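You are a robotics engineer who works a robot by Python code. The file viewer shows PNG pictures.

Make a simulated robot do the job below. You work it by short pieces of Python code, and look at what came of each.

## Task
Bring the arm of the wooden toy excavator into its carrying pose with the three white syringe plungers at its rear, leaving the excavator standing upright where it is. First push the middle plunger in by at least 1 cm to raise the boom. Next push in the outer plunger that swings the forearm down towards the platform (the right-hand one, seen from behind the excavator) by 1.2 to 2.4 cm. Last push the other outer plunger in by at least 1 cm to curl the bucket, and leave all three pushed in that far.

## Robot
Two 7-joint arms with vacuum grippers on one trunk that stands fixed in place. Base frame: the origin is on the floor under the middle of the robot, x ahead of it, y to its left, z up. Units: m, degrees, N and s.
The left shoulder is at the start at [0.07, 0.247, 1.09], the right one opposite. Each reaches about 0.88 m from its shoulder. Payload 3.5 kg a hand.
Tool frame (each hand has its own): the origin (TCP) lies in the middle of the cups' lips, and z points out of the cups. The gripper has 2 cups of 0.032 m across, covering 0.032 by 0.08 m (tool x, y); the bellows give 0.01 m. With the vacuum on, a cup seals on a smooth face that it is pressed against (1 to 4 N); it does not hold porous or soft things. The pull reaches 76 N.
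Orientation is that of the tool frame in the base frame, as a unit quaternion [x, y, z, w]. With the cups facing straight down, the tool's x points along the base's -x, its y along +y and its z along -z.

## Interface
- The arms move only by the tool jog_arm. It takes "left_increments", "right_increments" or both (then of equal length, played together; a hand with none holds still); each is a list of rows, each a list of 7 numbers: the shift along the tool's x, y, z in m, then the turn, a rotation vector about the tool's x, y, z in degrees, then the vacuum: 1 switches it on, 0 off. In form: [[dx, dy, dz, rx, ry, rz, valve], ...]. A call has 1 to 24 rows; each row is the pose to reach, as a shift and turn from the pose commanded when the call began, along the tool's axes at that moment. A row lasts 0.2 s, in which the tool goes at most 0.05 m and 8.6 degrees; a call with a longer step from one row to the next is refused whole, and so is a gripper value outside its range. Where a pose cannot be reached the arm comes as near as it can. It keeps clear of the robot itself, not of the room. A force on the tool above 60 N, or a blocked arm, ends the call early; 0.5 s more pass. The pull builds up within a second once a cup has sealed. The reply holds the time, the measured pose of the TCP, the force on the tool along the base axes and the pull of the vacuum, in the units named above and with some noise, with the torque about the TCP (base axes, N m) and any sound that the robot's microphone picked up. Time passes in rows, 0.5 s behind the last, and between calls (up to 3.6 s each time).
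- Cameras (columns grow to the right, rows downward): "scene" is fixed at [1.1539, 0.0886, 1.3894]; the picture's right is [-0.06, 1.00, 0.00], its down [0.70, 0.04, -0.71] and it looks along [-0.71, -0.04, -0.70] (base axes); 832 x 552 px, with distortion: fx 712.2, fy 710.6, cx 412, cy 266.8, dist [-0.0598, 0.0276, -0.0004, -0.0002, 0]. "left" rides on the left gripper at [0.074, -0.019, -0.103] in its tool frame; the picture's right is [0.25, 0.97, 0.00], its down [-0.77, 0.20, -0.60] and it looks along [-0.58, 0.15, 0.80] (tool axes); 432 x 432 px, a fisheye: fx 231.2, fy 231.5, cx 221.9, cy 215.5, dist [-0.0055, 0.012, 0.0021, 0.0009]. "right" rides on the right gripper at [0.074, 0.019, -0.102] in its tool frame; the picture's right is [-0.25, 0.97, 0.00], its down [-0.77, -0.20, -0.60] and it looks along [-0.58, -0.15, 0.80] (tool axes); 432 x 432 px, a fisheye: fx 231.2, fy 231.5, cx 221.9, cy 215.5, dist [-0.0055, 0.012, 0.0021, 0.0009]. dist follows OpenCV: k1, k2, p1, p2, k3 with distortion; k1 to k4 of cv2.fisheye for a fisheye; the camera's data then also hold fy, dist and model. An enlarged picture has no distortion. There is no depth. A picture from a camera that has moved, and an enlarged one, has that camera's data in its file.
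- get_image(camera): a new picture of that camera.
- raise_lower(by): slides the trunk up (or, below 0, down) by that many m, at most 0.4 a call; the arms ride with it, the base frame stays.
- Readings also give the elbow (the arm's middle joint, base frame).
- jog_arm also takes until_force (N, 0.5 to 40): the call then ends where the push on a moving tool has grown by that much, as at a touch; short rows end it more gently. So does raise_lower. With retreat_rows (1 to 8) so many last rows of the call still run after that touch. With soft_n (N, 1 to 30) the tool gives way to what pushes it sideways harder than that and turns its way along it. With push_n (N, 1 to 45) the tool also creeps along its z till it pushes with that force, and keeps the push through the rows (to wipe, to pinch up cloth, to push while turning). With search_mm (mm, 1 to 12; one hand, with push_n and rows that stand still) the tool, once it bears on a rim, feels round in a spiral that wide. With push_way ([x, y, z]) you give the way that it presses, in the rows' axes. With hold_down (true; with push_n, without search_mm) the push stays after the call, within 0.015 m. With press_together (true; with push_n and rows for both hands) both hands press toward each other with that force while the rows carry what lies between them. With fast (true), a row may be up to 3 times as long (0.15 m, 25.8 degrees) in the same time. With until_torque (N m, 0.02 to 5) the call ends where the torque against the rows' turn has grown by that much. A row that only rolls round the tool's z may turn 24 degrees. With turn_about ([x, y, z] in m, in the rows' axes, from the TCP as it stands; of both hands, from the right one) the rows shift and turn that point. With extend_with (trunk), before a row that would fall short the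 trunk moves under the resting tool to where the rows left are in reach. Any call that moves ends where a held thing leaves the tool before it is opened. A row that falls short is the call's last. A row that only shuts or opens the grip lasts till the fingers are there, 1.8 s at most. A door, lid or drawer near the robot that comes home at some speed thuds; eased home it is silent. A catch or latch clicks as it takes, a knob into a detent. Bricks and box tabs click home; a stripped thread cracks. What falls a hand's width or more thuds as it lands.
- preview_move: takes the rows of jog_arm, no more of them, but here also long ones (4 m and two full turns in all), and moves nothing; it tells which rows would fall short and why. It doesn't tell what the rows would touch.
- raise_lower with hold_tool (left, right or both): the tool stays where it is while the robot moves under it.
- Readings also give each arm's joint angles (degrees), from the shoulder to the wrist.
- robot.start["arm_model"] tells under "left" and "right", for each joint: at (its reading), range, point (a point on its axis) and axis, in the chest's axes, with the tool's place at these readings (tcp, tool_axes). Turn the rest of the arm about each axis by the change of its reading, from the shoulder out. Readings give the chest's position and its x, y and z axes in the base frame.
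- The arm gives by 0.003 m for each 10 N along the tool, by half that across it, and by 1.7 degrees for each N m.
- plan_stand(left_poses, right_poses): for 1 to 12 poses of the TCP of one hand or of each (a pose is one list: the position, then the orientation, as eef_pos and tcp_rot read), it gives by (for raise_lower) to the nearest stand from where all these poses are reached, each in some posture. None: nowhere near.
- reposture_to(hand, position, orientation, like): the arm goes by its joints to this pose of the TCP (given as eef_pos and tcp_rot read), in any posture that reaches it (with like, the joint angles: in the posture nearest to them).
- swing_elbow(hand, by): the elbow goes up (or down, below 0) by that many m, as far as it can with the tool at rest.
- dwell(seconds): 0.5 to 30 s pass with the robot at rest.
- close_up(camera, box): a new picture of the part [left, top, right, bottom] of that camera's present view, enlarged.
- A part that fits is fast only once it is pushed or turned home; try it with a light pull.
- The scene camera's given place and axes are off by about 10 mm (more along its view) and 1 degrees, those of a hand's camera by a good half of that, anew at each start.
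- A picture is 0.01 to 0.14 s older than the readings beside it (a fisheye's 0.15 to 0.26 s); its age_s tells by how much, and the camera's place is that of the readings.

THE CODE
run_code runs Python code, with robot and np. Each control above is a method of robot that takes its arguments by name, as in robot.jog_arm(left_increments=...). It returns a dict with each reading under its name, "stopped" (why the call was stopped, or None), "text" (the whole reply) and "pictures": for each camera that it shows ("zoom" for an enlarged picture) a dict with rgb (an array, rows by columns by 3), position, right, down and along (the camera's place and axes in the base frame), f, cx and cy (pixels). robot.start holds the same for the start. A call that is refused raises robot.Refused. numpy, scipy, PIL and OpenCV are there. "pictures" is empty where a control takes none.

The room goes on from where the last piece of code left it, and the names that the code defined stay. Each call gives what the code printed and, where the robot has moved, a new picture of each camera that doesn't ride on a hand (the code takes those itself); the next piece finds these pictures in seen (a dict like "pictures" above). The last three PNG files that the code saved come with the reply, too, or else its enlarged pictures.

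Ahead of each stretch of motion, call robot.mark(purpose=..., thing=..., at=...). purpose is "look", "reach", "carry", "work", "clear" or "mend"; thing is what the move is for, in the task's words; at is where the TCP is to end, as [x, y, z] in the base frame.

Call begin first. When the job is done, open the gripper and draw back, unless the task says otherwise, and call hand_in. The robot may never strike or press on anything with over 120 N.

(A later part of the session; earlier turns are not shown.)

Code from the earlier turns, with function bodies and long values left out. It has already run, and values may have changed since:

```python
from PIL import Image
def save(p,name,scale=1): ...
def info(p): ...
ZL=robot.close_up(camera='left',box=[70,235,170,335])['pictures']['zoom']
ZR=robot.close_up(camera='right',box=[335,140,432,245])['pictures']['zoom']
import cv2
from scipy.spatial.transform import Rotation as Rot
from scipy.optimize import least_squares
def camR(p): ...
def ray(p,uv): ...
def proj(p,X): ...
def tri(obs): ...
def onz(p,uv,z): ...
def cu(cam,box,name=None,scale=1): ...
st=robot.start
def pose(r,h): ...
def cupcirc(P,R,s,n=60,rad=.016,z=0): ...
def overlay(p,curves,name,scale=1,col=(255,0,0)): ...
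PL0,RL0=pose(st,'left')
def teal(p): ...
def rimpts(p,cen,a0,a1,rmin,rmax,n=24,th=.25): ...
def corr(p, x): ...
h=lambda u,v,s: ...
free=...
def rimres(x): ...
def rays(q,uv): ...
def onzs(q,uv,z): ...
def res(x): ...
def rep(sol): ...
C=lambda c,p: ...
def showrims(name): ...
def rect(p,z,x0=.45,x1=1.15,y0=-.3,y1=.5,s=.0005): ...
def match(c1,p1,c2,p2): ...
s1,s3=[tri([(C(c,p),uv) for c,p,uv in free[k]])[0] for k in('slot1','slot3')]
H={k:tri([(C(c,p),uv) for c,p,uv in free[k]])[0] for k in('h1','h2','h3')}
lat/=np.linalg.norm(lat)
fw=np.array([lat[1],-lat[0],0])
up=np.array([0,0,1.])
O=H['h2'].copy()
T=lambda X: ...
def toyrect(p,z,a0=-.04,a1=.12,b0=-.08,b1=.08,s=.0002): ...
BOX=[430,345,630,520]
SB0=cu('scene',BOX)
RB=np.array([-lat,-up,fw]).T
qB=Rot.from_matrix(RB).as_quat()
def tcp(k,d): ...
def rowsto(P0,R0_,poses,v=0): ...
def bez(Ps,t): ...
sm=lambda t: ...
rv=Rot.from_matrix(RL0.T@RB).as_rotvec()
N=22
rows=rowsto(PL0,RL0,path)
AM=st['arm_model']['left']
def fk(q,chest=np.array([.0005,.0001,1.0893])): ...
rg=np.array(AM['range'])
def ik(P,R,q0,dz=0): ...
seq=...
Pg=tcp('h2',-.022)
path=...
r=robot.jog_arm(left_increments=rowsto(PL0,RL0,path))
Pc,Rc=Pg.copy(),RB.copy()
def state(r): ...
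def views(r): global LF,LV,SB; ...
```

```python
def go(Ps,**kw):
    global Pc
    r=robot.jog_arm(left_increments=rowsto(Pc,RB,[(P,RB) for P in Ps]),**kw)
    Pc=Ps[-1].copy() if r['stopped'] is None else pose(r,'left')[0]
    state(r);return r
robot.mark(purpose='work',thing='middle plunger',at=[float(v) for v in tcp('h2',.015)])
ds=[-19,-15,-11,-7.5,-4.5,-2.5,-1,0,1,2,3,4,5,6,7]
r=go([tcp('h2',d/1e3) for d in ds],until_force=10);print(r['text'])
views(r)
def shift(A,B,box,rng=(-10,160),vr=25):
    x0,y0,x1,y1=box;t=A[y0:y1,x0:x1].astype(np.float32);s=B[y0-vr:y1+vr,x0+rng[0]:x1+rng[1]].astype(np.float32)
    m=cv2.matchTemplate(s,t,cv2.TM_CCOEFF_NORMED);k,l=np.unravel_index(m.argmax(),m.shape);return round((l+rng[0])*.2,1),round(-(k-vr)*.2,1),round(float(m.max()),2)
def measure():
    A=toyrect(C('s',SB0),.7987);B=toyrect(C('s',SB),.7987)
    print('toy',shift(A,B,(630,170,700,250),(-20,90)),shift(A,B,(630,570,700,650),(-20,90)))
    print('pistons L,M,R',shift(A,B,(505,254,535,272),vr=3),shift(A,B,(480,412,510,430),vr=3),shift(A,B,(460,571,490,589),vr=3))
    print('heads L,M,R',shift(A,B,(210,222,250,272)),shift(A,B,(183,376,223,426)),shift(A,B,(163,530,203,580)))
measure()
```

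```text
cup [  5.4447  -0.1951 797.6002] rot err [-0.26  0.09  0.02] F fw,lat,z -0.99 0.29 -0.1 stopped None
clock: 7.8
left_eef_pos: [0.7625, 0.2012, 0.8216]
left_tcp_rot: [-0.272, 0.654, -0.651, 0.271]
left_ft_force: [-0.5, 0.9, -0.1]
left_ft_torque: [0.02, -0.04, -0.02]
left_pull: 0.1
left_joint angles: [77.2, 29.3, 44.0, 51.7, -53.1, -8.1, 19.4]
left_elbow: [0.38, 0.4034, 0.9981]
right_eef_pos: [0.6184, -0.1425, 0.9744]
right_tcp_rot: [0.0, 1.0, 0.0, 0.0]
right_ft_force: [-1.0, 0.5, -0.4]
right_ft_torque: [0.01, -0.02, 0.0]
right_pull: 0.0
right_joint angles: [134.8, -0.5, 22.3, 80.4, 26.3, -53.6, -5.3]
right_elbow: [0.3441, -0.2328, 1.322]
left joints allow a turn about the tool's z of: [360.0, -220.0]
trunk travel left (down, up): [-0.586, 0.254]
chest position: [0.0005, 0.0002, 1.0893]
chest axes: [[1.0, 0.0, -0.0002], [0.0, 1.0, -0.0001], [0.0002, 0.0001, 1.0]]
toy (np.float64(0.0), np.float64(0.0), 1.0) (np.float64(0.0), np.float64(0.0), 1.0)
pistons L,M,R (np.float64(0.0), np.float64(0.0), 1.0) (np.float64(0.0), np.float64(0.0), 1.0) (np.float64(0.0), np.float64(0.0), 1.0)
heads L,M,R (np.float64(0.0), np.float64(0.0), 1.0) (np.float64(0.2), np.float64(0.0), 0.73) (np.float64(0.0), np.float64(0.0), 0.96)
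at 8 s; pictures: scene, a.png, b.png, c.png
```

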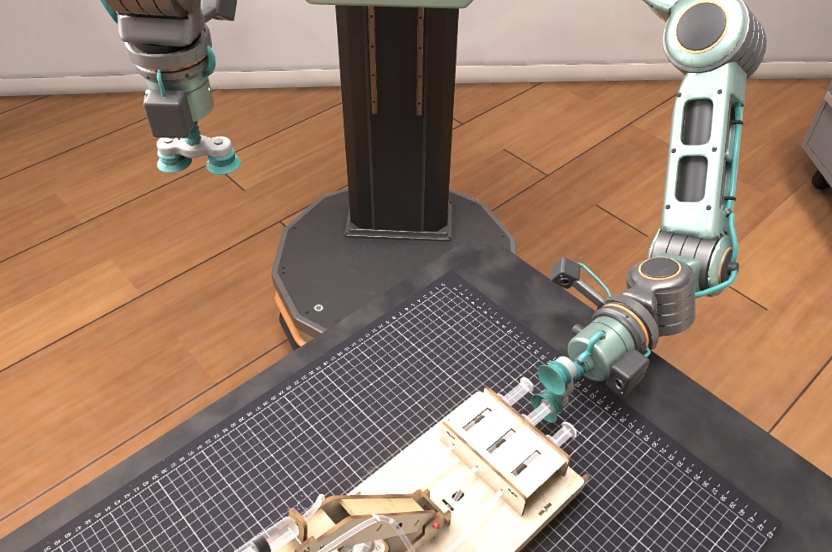

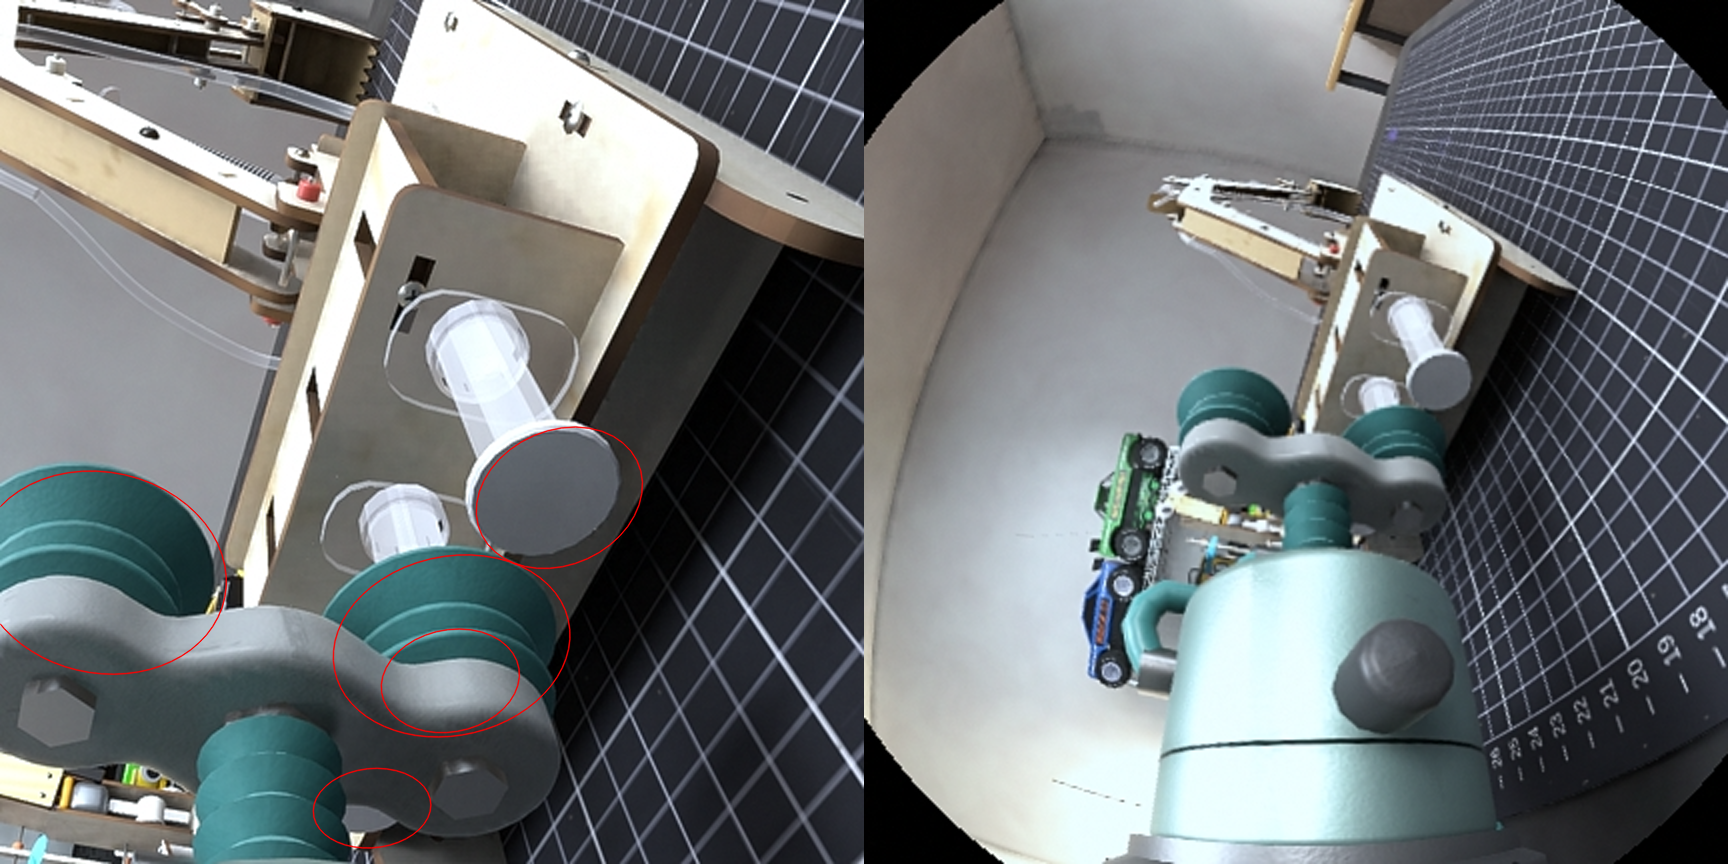

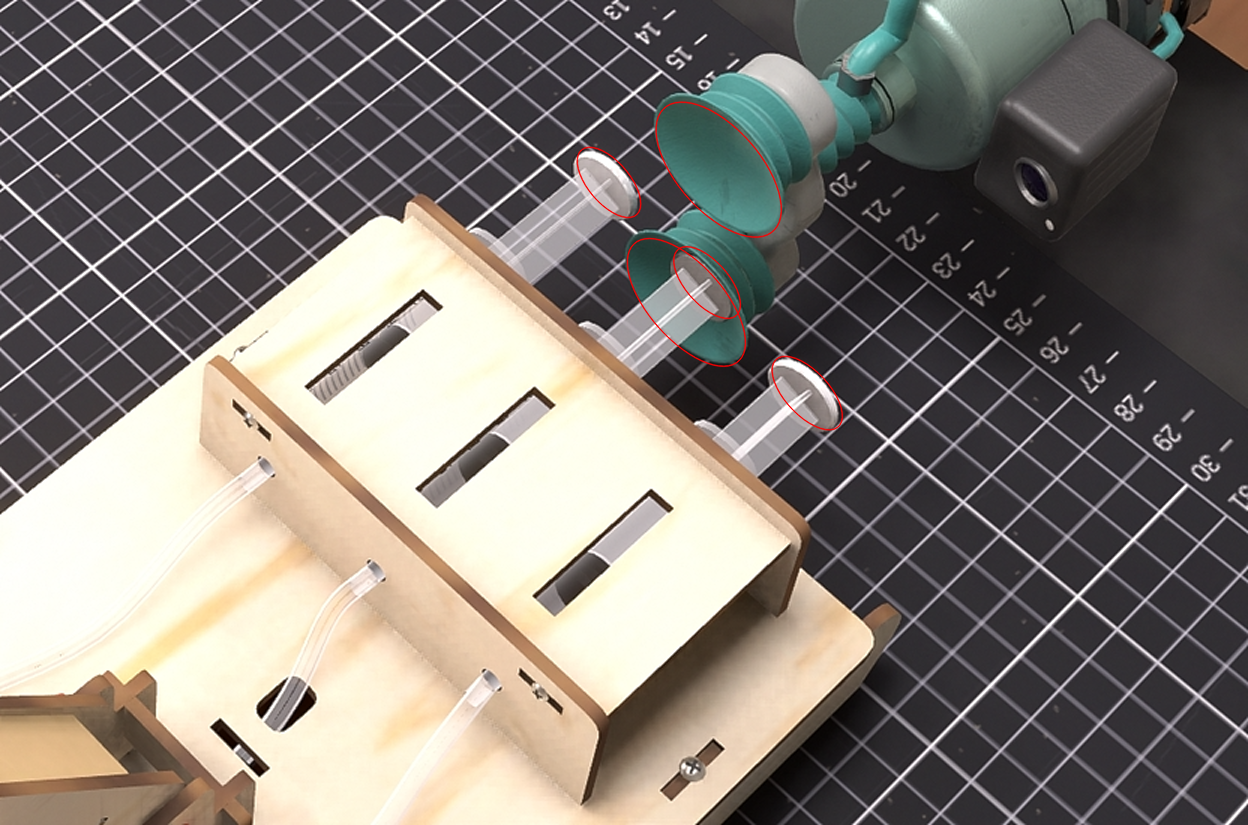

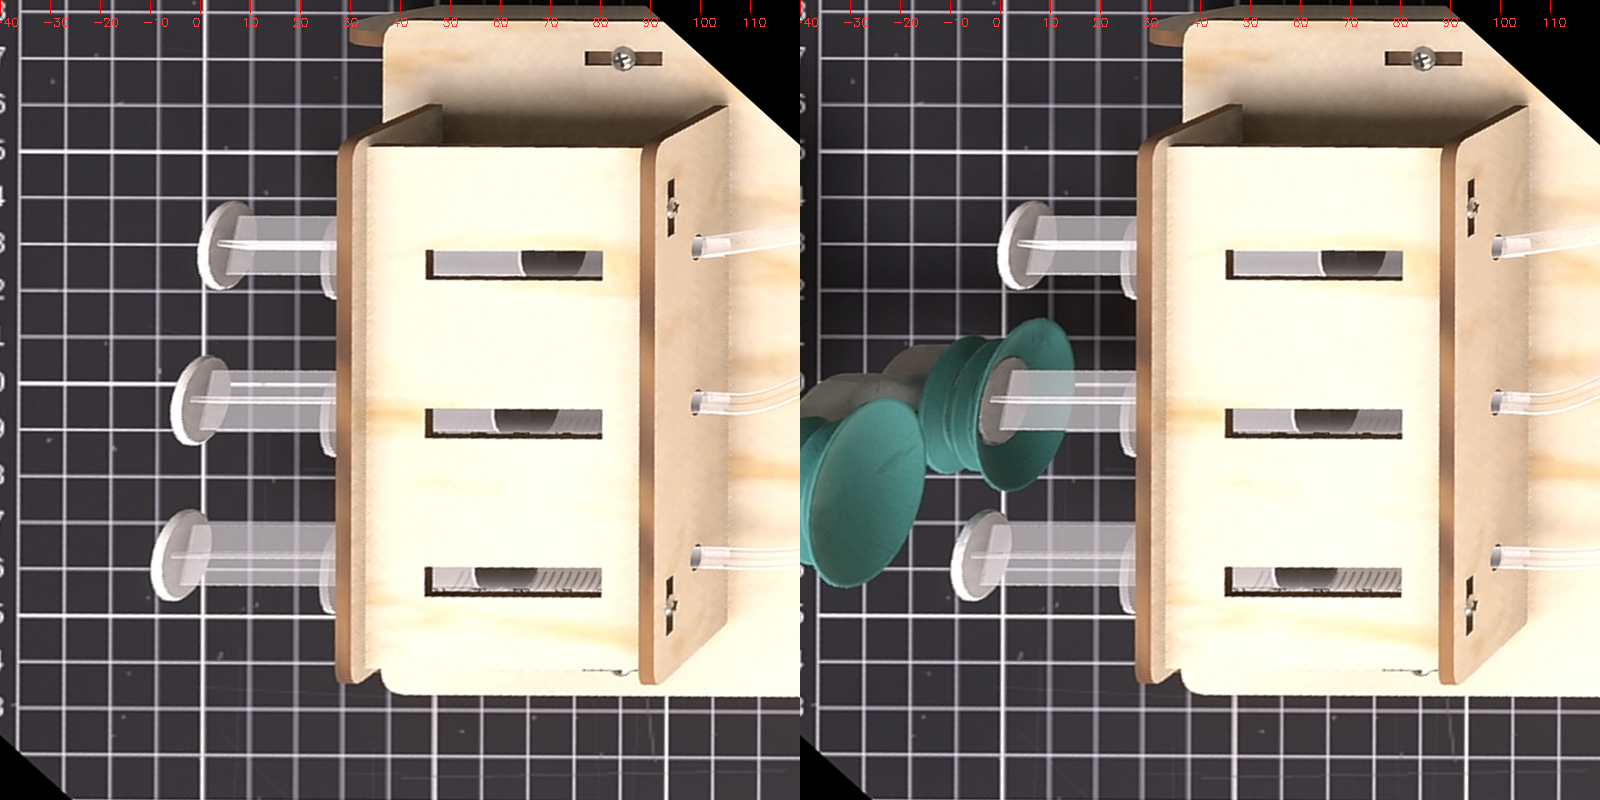

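```python
robot.mark(purpose='work',thing='middle plunger',at=[float(v) for v in tcp('h2',.016)])
r=go([tcp('h2',d/1e3) for d in range(8,17)],until_force=10)
views(r);measure()
```

```text
cup [ 14.9929   0.2548 798.5002] rot err [-0.26  0.09  0.02] F fw,lat,z -0.64 -0.21 1.1 stopped None
toy (np.float64(0.0), np.float64(0.0), 1.0) (np.float64(0.0), np.float64(0.0), 1.0)
pistons L,M,R (np.float64(0.0), np.float64(0.0), 1.0) (np.float64(0.0), np.float64(0.0), 1.0) (np.float64(0.0), np.float64(0.0), 1.0)
heads L,M,R (np.float64(0.0), np.float64(0.0), 1.0) (np.float64(2.0), np.float64(0.0), 0.64) (np.float64(0.0), np.float64(0.0), 0.95)
at 10 s; pictures: scene, a.png, b.png, c.png
```

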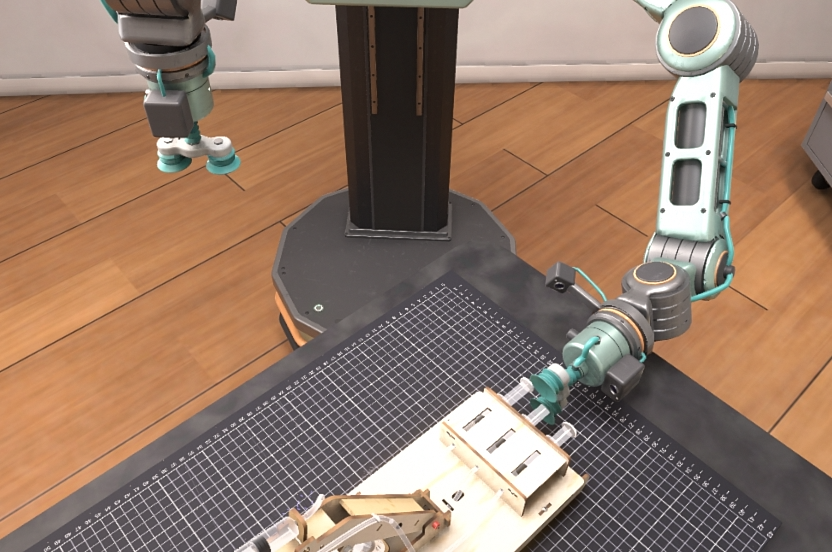

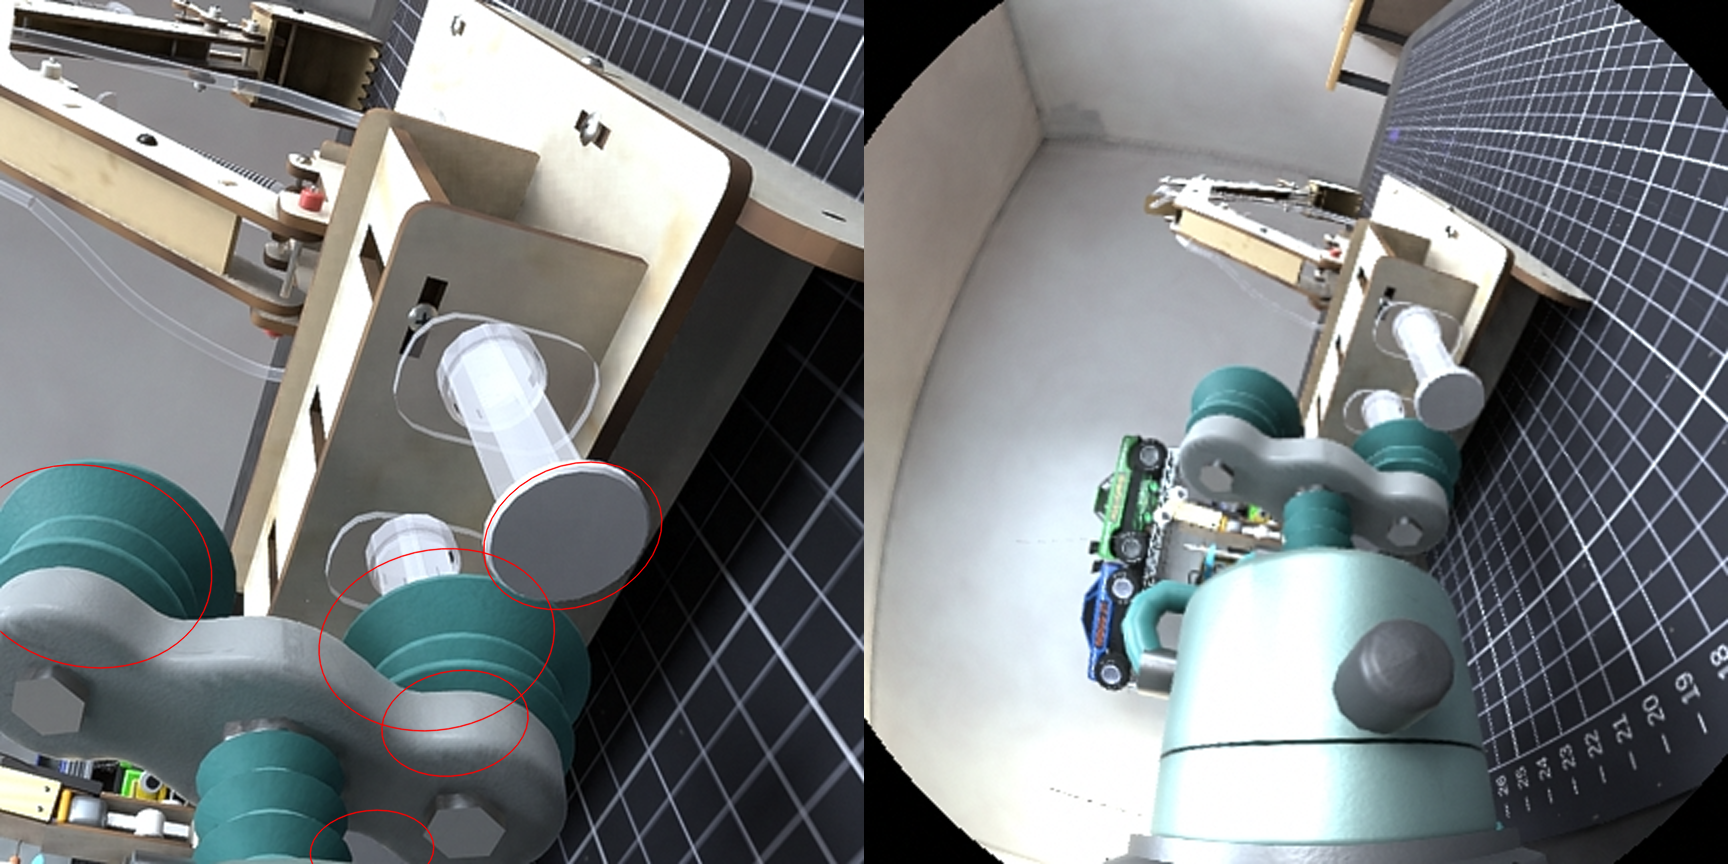

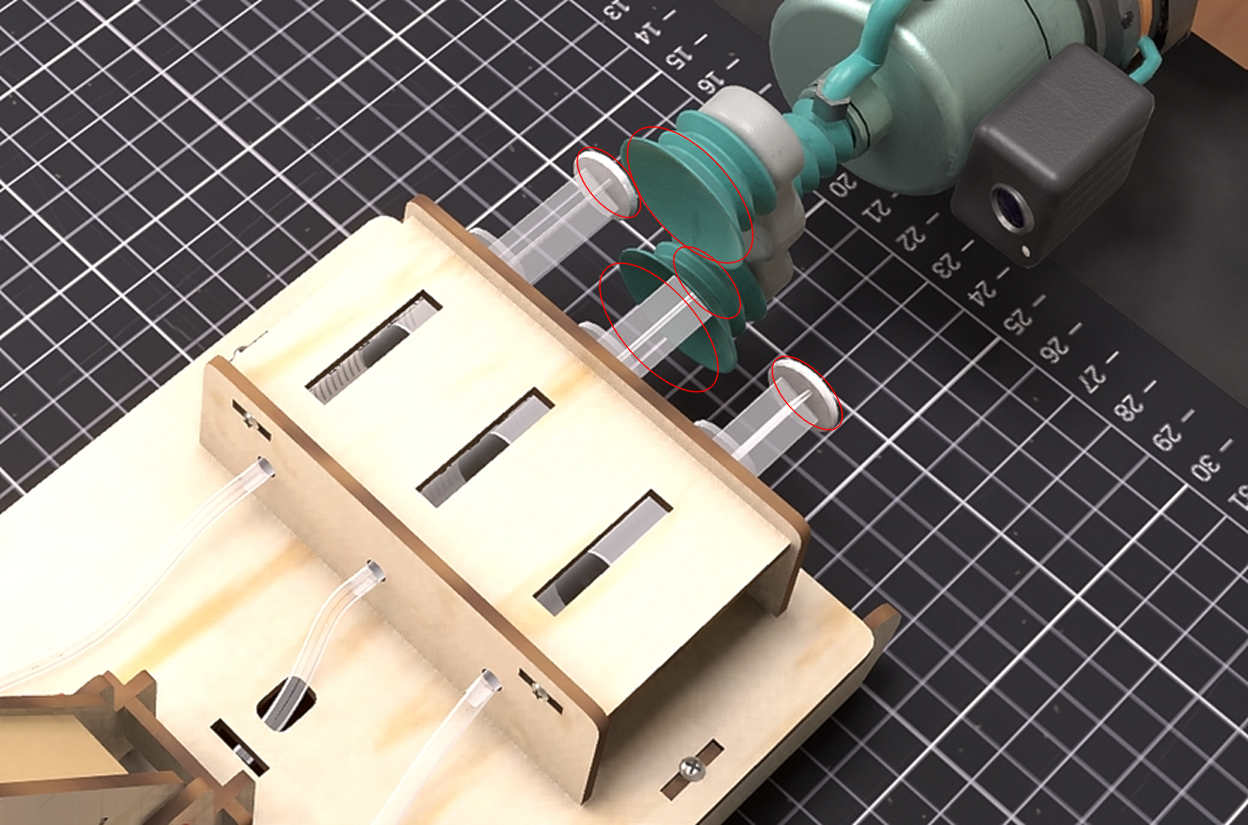

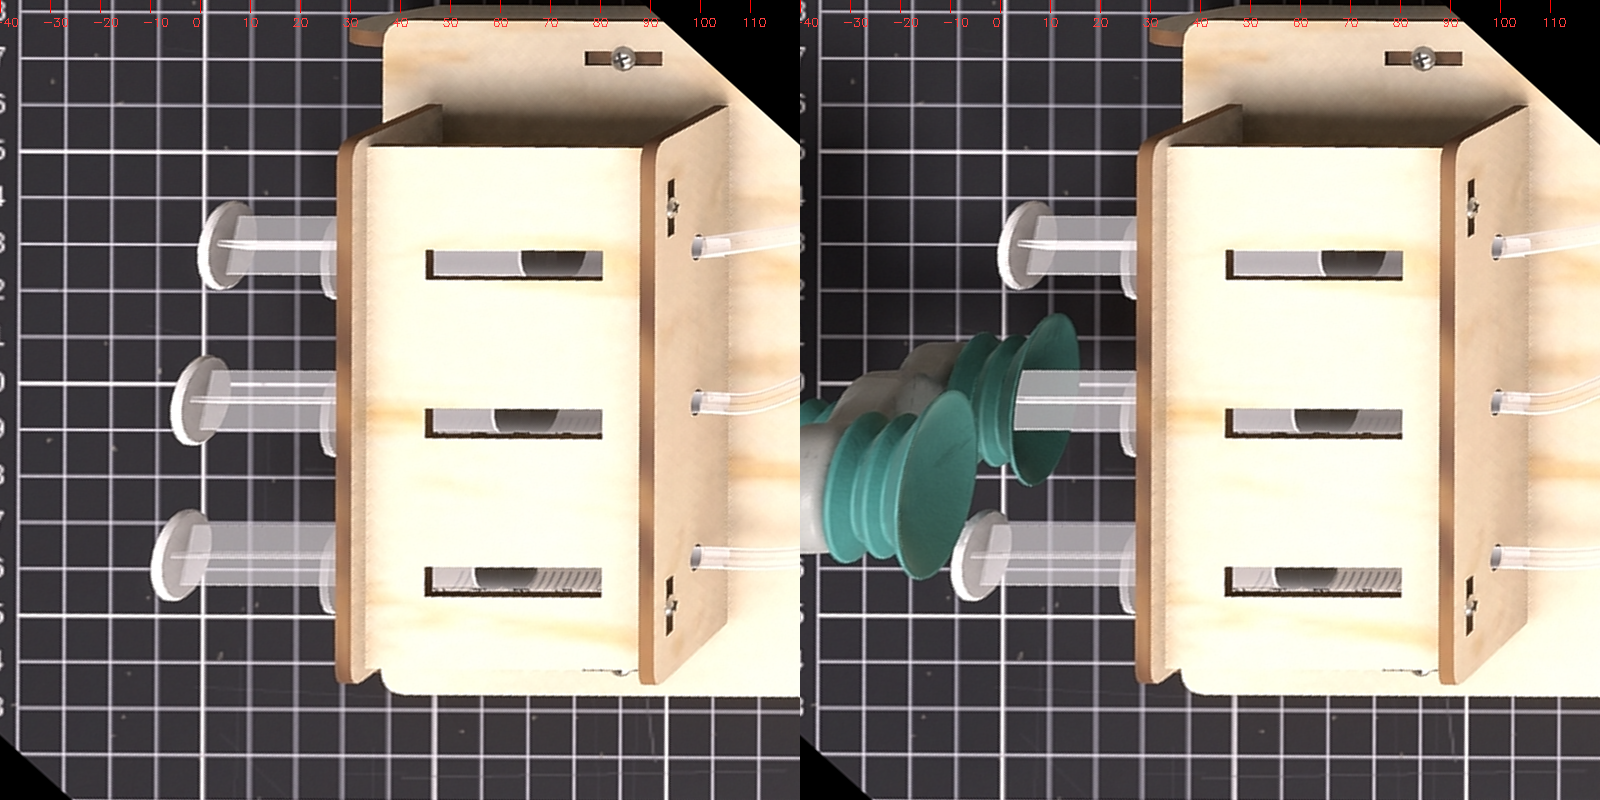

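```python
RV=cu('right',[385,140,432,215]); RW=cu('right',[350,110,432,245])
SC=cu('scene',[490,350,620,440])
P,R=pose(r,'left')
def tilted(P,R,ang,piv=-.035,comp=0):
    Rt=Rot.from_rotvec([np.radians(ang),0,0]).as_matrix();pv=np.array([0,0,piv])
    return P+R@(pv-Rt@pv+np.array([0,0,-comp])),R@Rt
Pt,Rt=tilted(P,R,-13,-.015,.001)
circ=[cupcirc(Pt,Rt,s) for s in(-1,1)]
overlay(C('s',SC),circ,'a.png',1.5)
Image.fromarray(np.hstack([overlay(C('r',RV),circ,None,2),overlay(C('l',LV),circ,None,2)])).save('b.png')
```

```text
at 10 s; pictures: a.png, b.png
```

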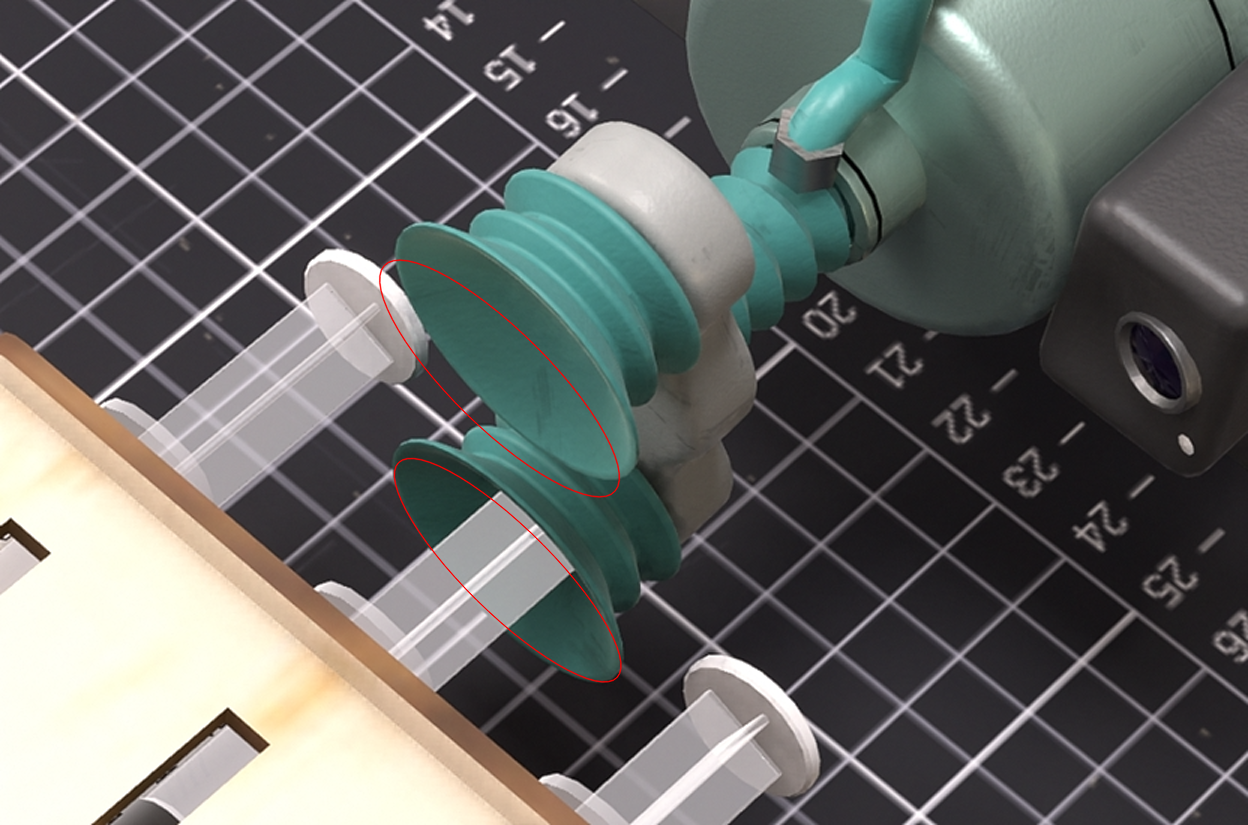

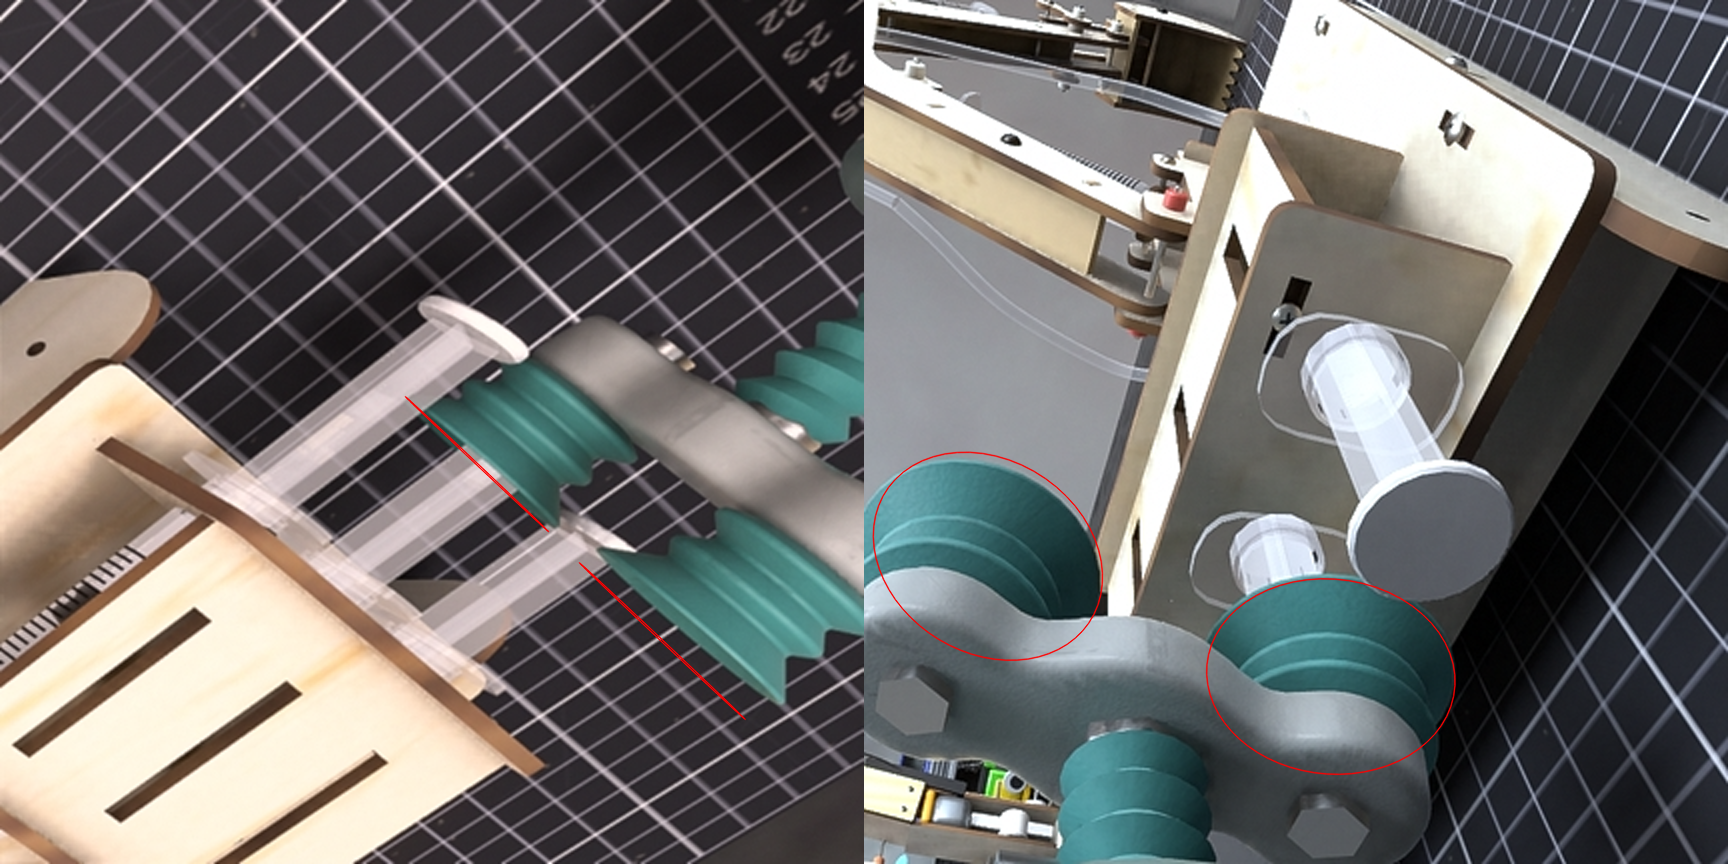

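```python
def views(r):
    global SB,LV,RV
    SB=cu('scene',BOX);LV=cu('left',[170,100,340,270]);RV=cu('right',[385,140,432,215])
    Image.fromarray(np.hstack([overlay(RV,[],None,2),overlay(LV,[],None,2)])).save('a.png')
    Image.fromarray(np.hstack([toyrect(C('s',SB0),.7987),toyrect(C('s',SB),.7987)])).save('c.png')
robot.mark(purpose='work',thing='middle plunger',at=[float(v) for v in tcp('h2',.025)])
r=go([tcp('h2',d/1e3) for d in range(17,26)],until_force=10)
views(r);measure();print(r['left_ft_torque'])
```

```text
cup [ 24.2569   0.4231 800.7002] rot err [-0.26  0.09  0.02] F fw,lat,z -1.35 -0.49 -0.5 stopped None
toy (np.float64(8.6), np.float64(0.8), 0.98) (np.float64(9.0), np.float64(0.8), 0.98)
pistons L,M,R (np.float64(8.6), np.float64(0.6), 1.0) (np.float64(8.4), np.float64(0.4), 0.99) (np.float64(8.8), np.float64(0.6), 0.99)
heads L,M,R (np.float64(8.6), np.float64(0.4), 0.97) (np.float64(10.4), np.float64(0.4), 0.62) (np.float64(2.2), np.float64(-1.6), 0.51)
[0.02, 0.03, -0.01]
at 12 s; pictures: scene, a.png, c.png
```

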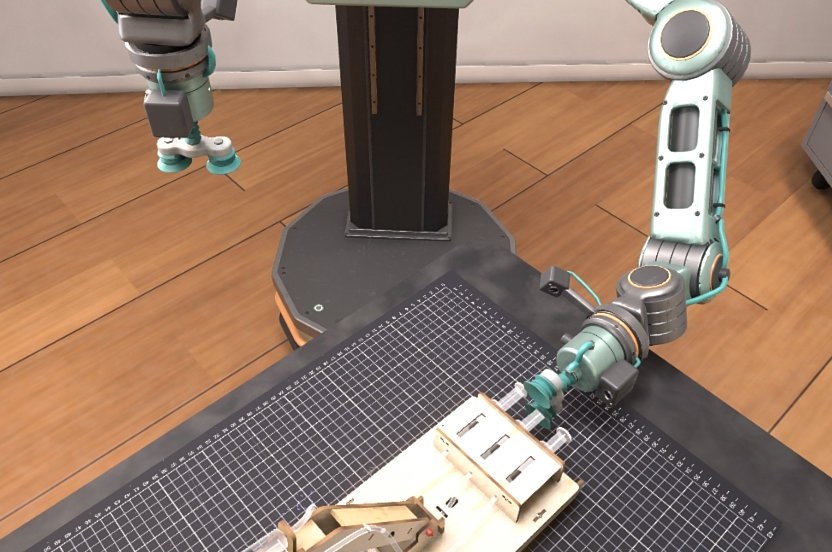

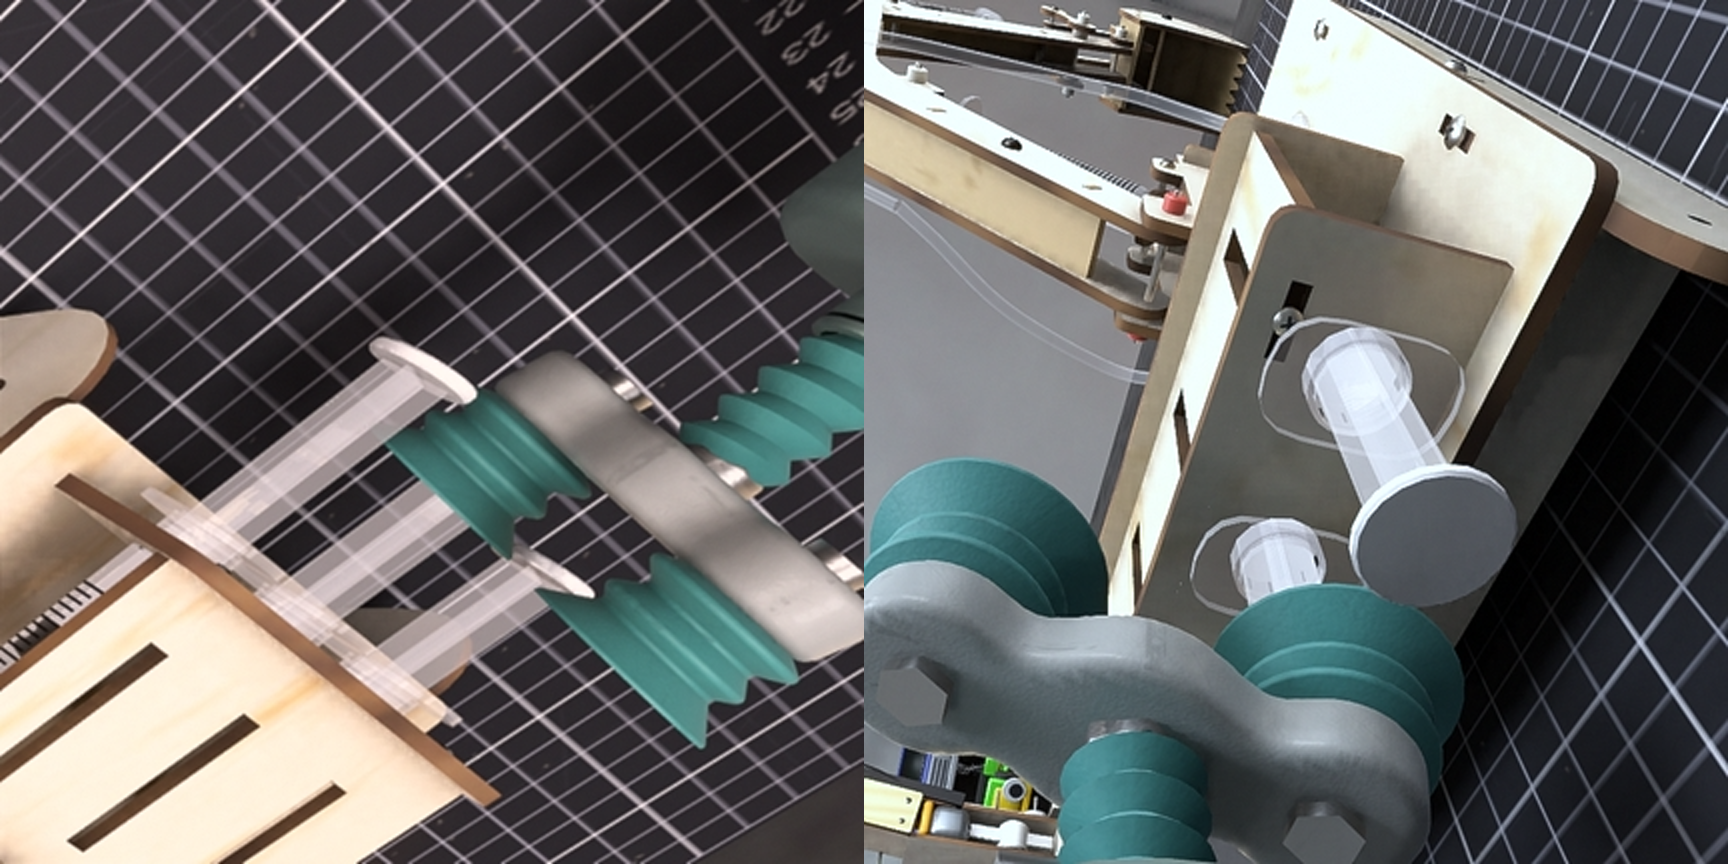

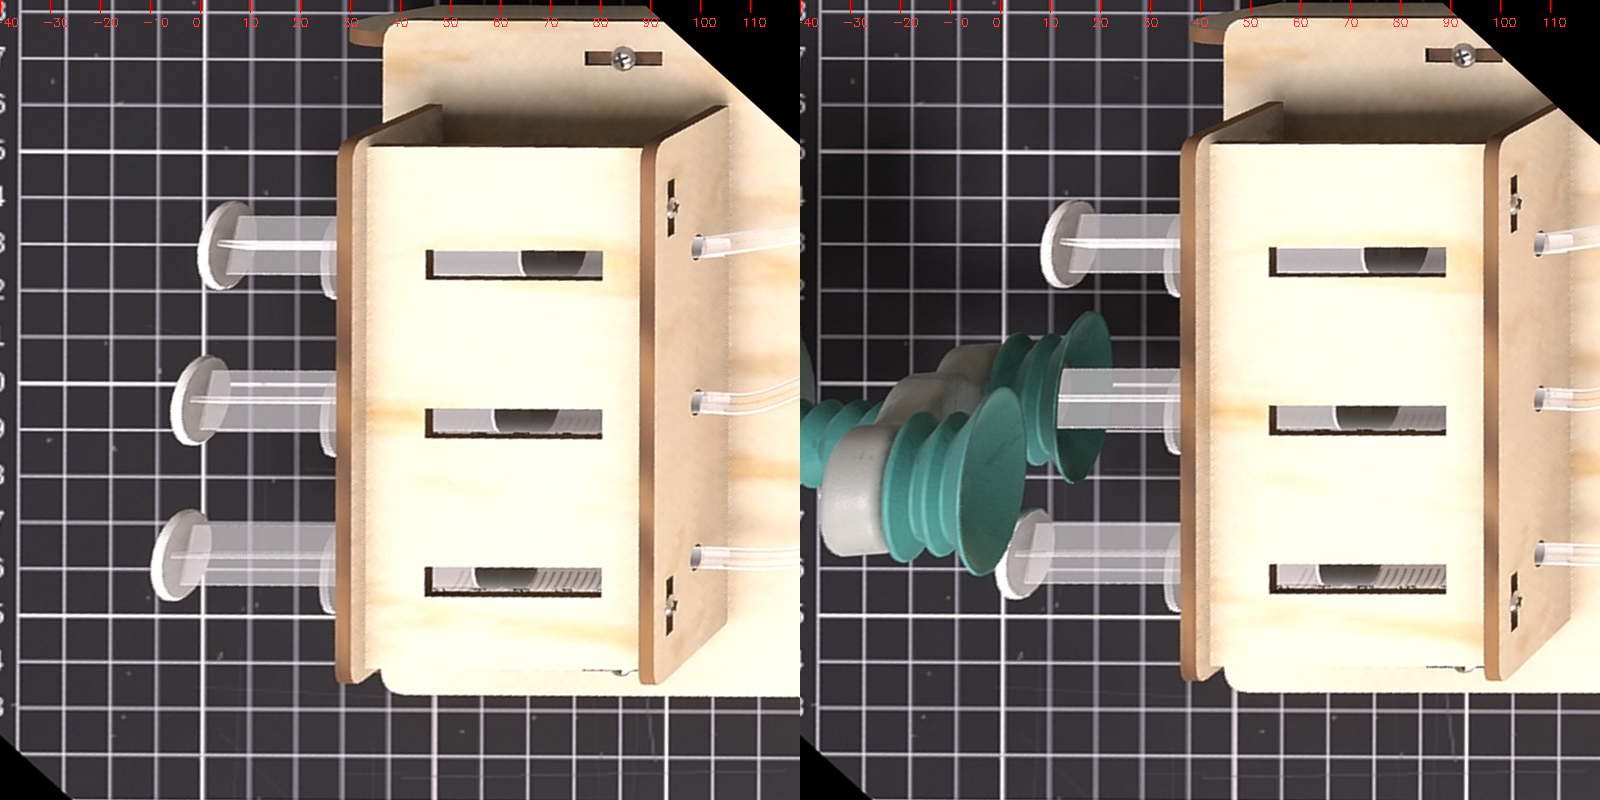

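```python
def t3(obs):
    X,e=tri([(C(c,p),uv) for c,p,uv in obs]);return (T(X)*1e3).round(1),(e*1e3).round(1)
print('rear right corner',t3([('l',ZL,h(718,294,2.5)),('r',ZR,h(511,367,2.5))]))
print('screw R rear',t3([('l',ZL,h(600,364,2.5)),('r',ZR,h(337,530,2.5))]))
print('track screw',t3([('l',ZL,h(466,377,2.5)),('r',ZR,h(99,659,2.5))]))
print('red pin',t3([('l',ZL,h(452,621,2.5)),('r',ZR,h(193,891,2.5))]))
RP=cu('right',[295,170,405,280]);SP=cu('scene',[300,380,560,552])
a=toyrect(C('r',RP),.777,.0,.26,-.12,.09,.0003);b=toyrect(C('s',SP),.777,.0,.26,-.12,.09,.0003)
Image.fromarray(np.hstack([a,b])).save('a.png')
overlay(RP,[],'b.png',2.5)
SG=cu('scene',[500,240,740,430])
P,R=pose(r,'left')
def boxc(c,hs):
    c=np.array(c);hs=np.array(hs);o=[]
    for s in(-1,1):
        o.append(c+hs*np.array([[1,1,s],[1,-1,s],[-1,-1,s],[-1,1,s],[1,1,s]]))
        o.append(c+hs*np.array([[s,1,1],[s,-1,1],[s,-1,-1],[s,1,-1],[s,1,1]]))
    return o
def ring(rad,z):
    a=np.linspace(0,2*np.pi,40);return np.c_[rad*np.cos(a),rad*np.sin(a),0*a+z]
mdl=boxc([-.048,.012,-.08],[.014,.017,.02])+boxc([.082,-.021,-.115],[.017,.017,.017])+[ring(.03,-.062),ring(.04,-.13)]
overlay(C('s',SG),[P+m@R.T for m in mdl],'c.png',1.6)
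```

```text
rear right corner (array([ 29. , -62.3, 783.1]), array([0.2, 0.2]))
screw R rear (array([ 77.4, -58.8, 784.2]), array([0.1, 0.1]))
track screw (array([138.8, -63.1, 767.5]), array([0., 0.]))
red pin (array([170.6, -16.1, 811.4]), array([0.1, 0.1]))
at 12 s; pictures: a.png, b.png, c.png
```

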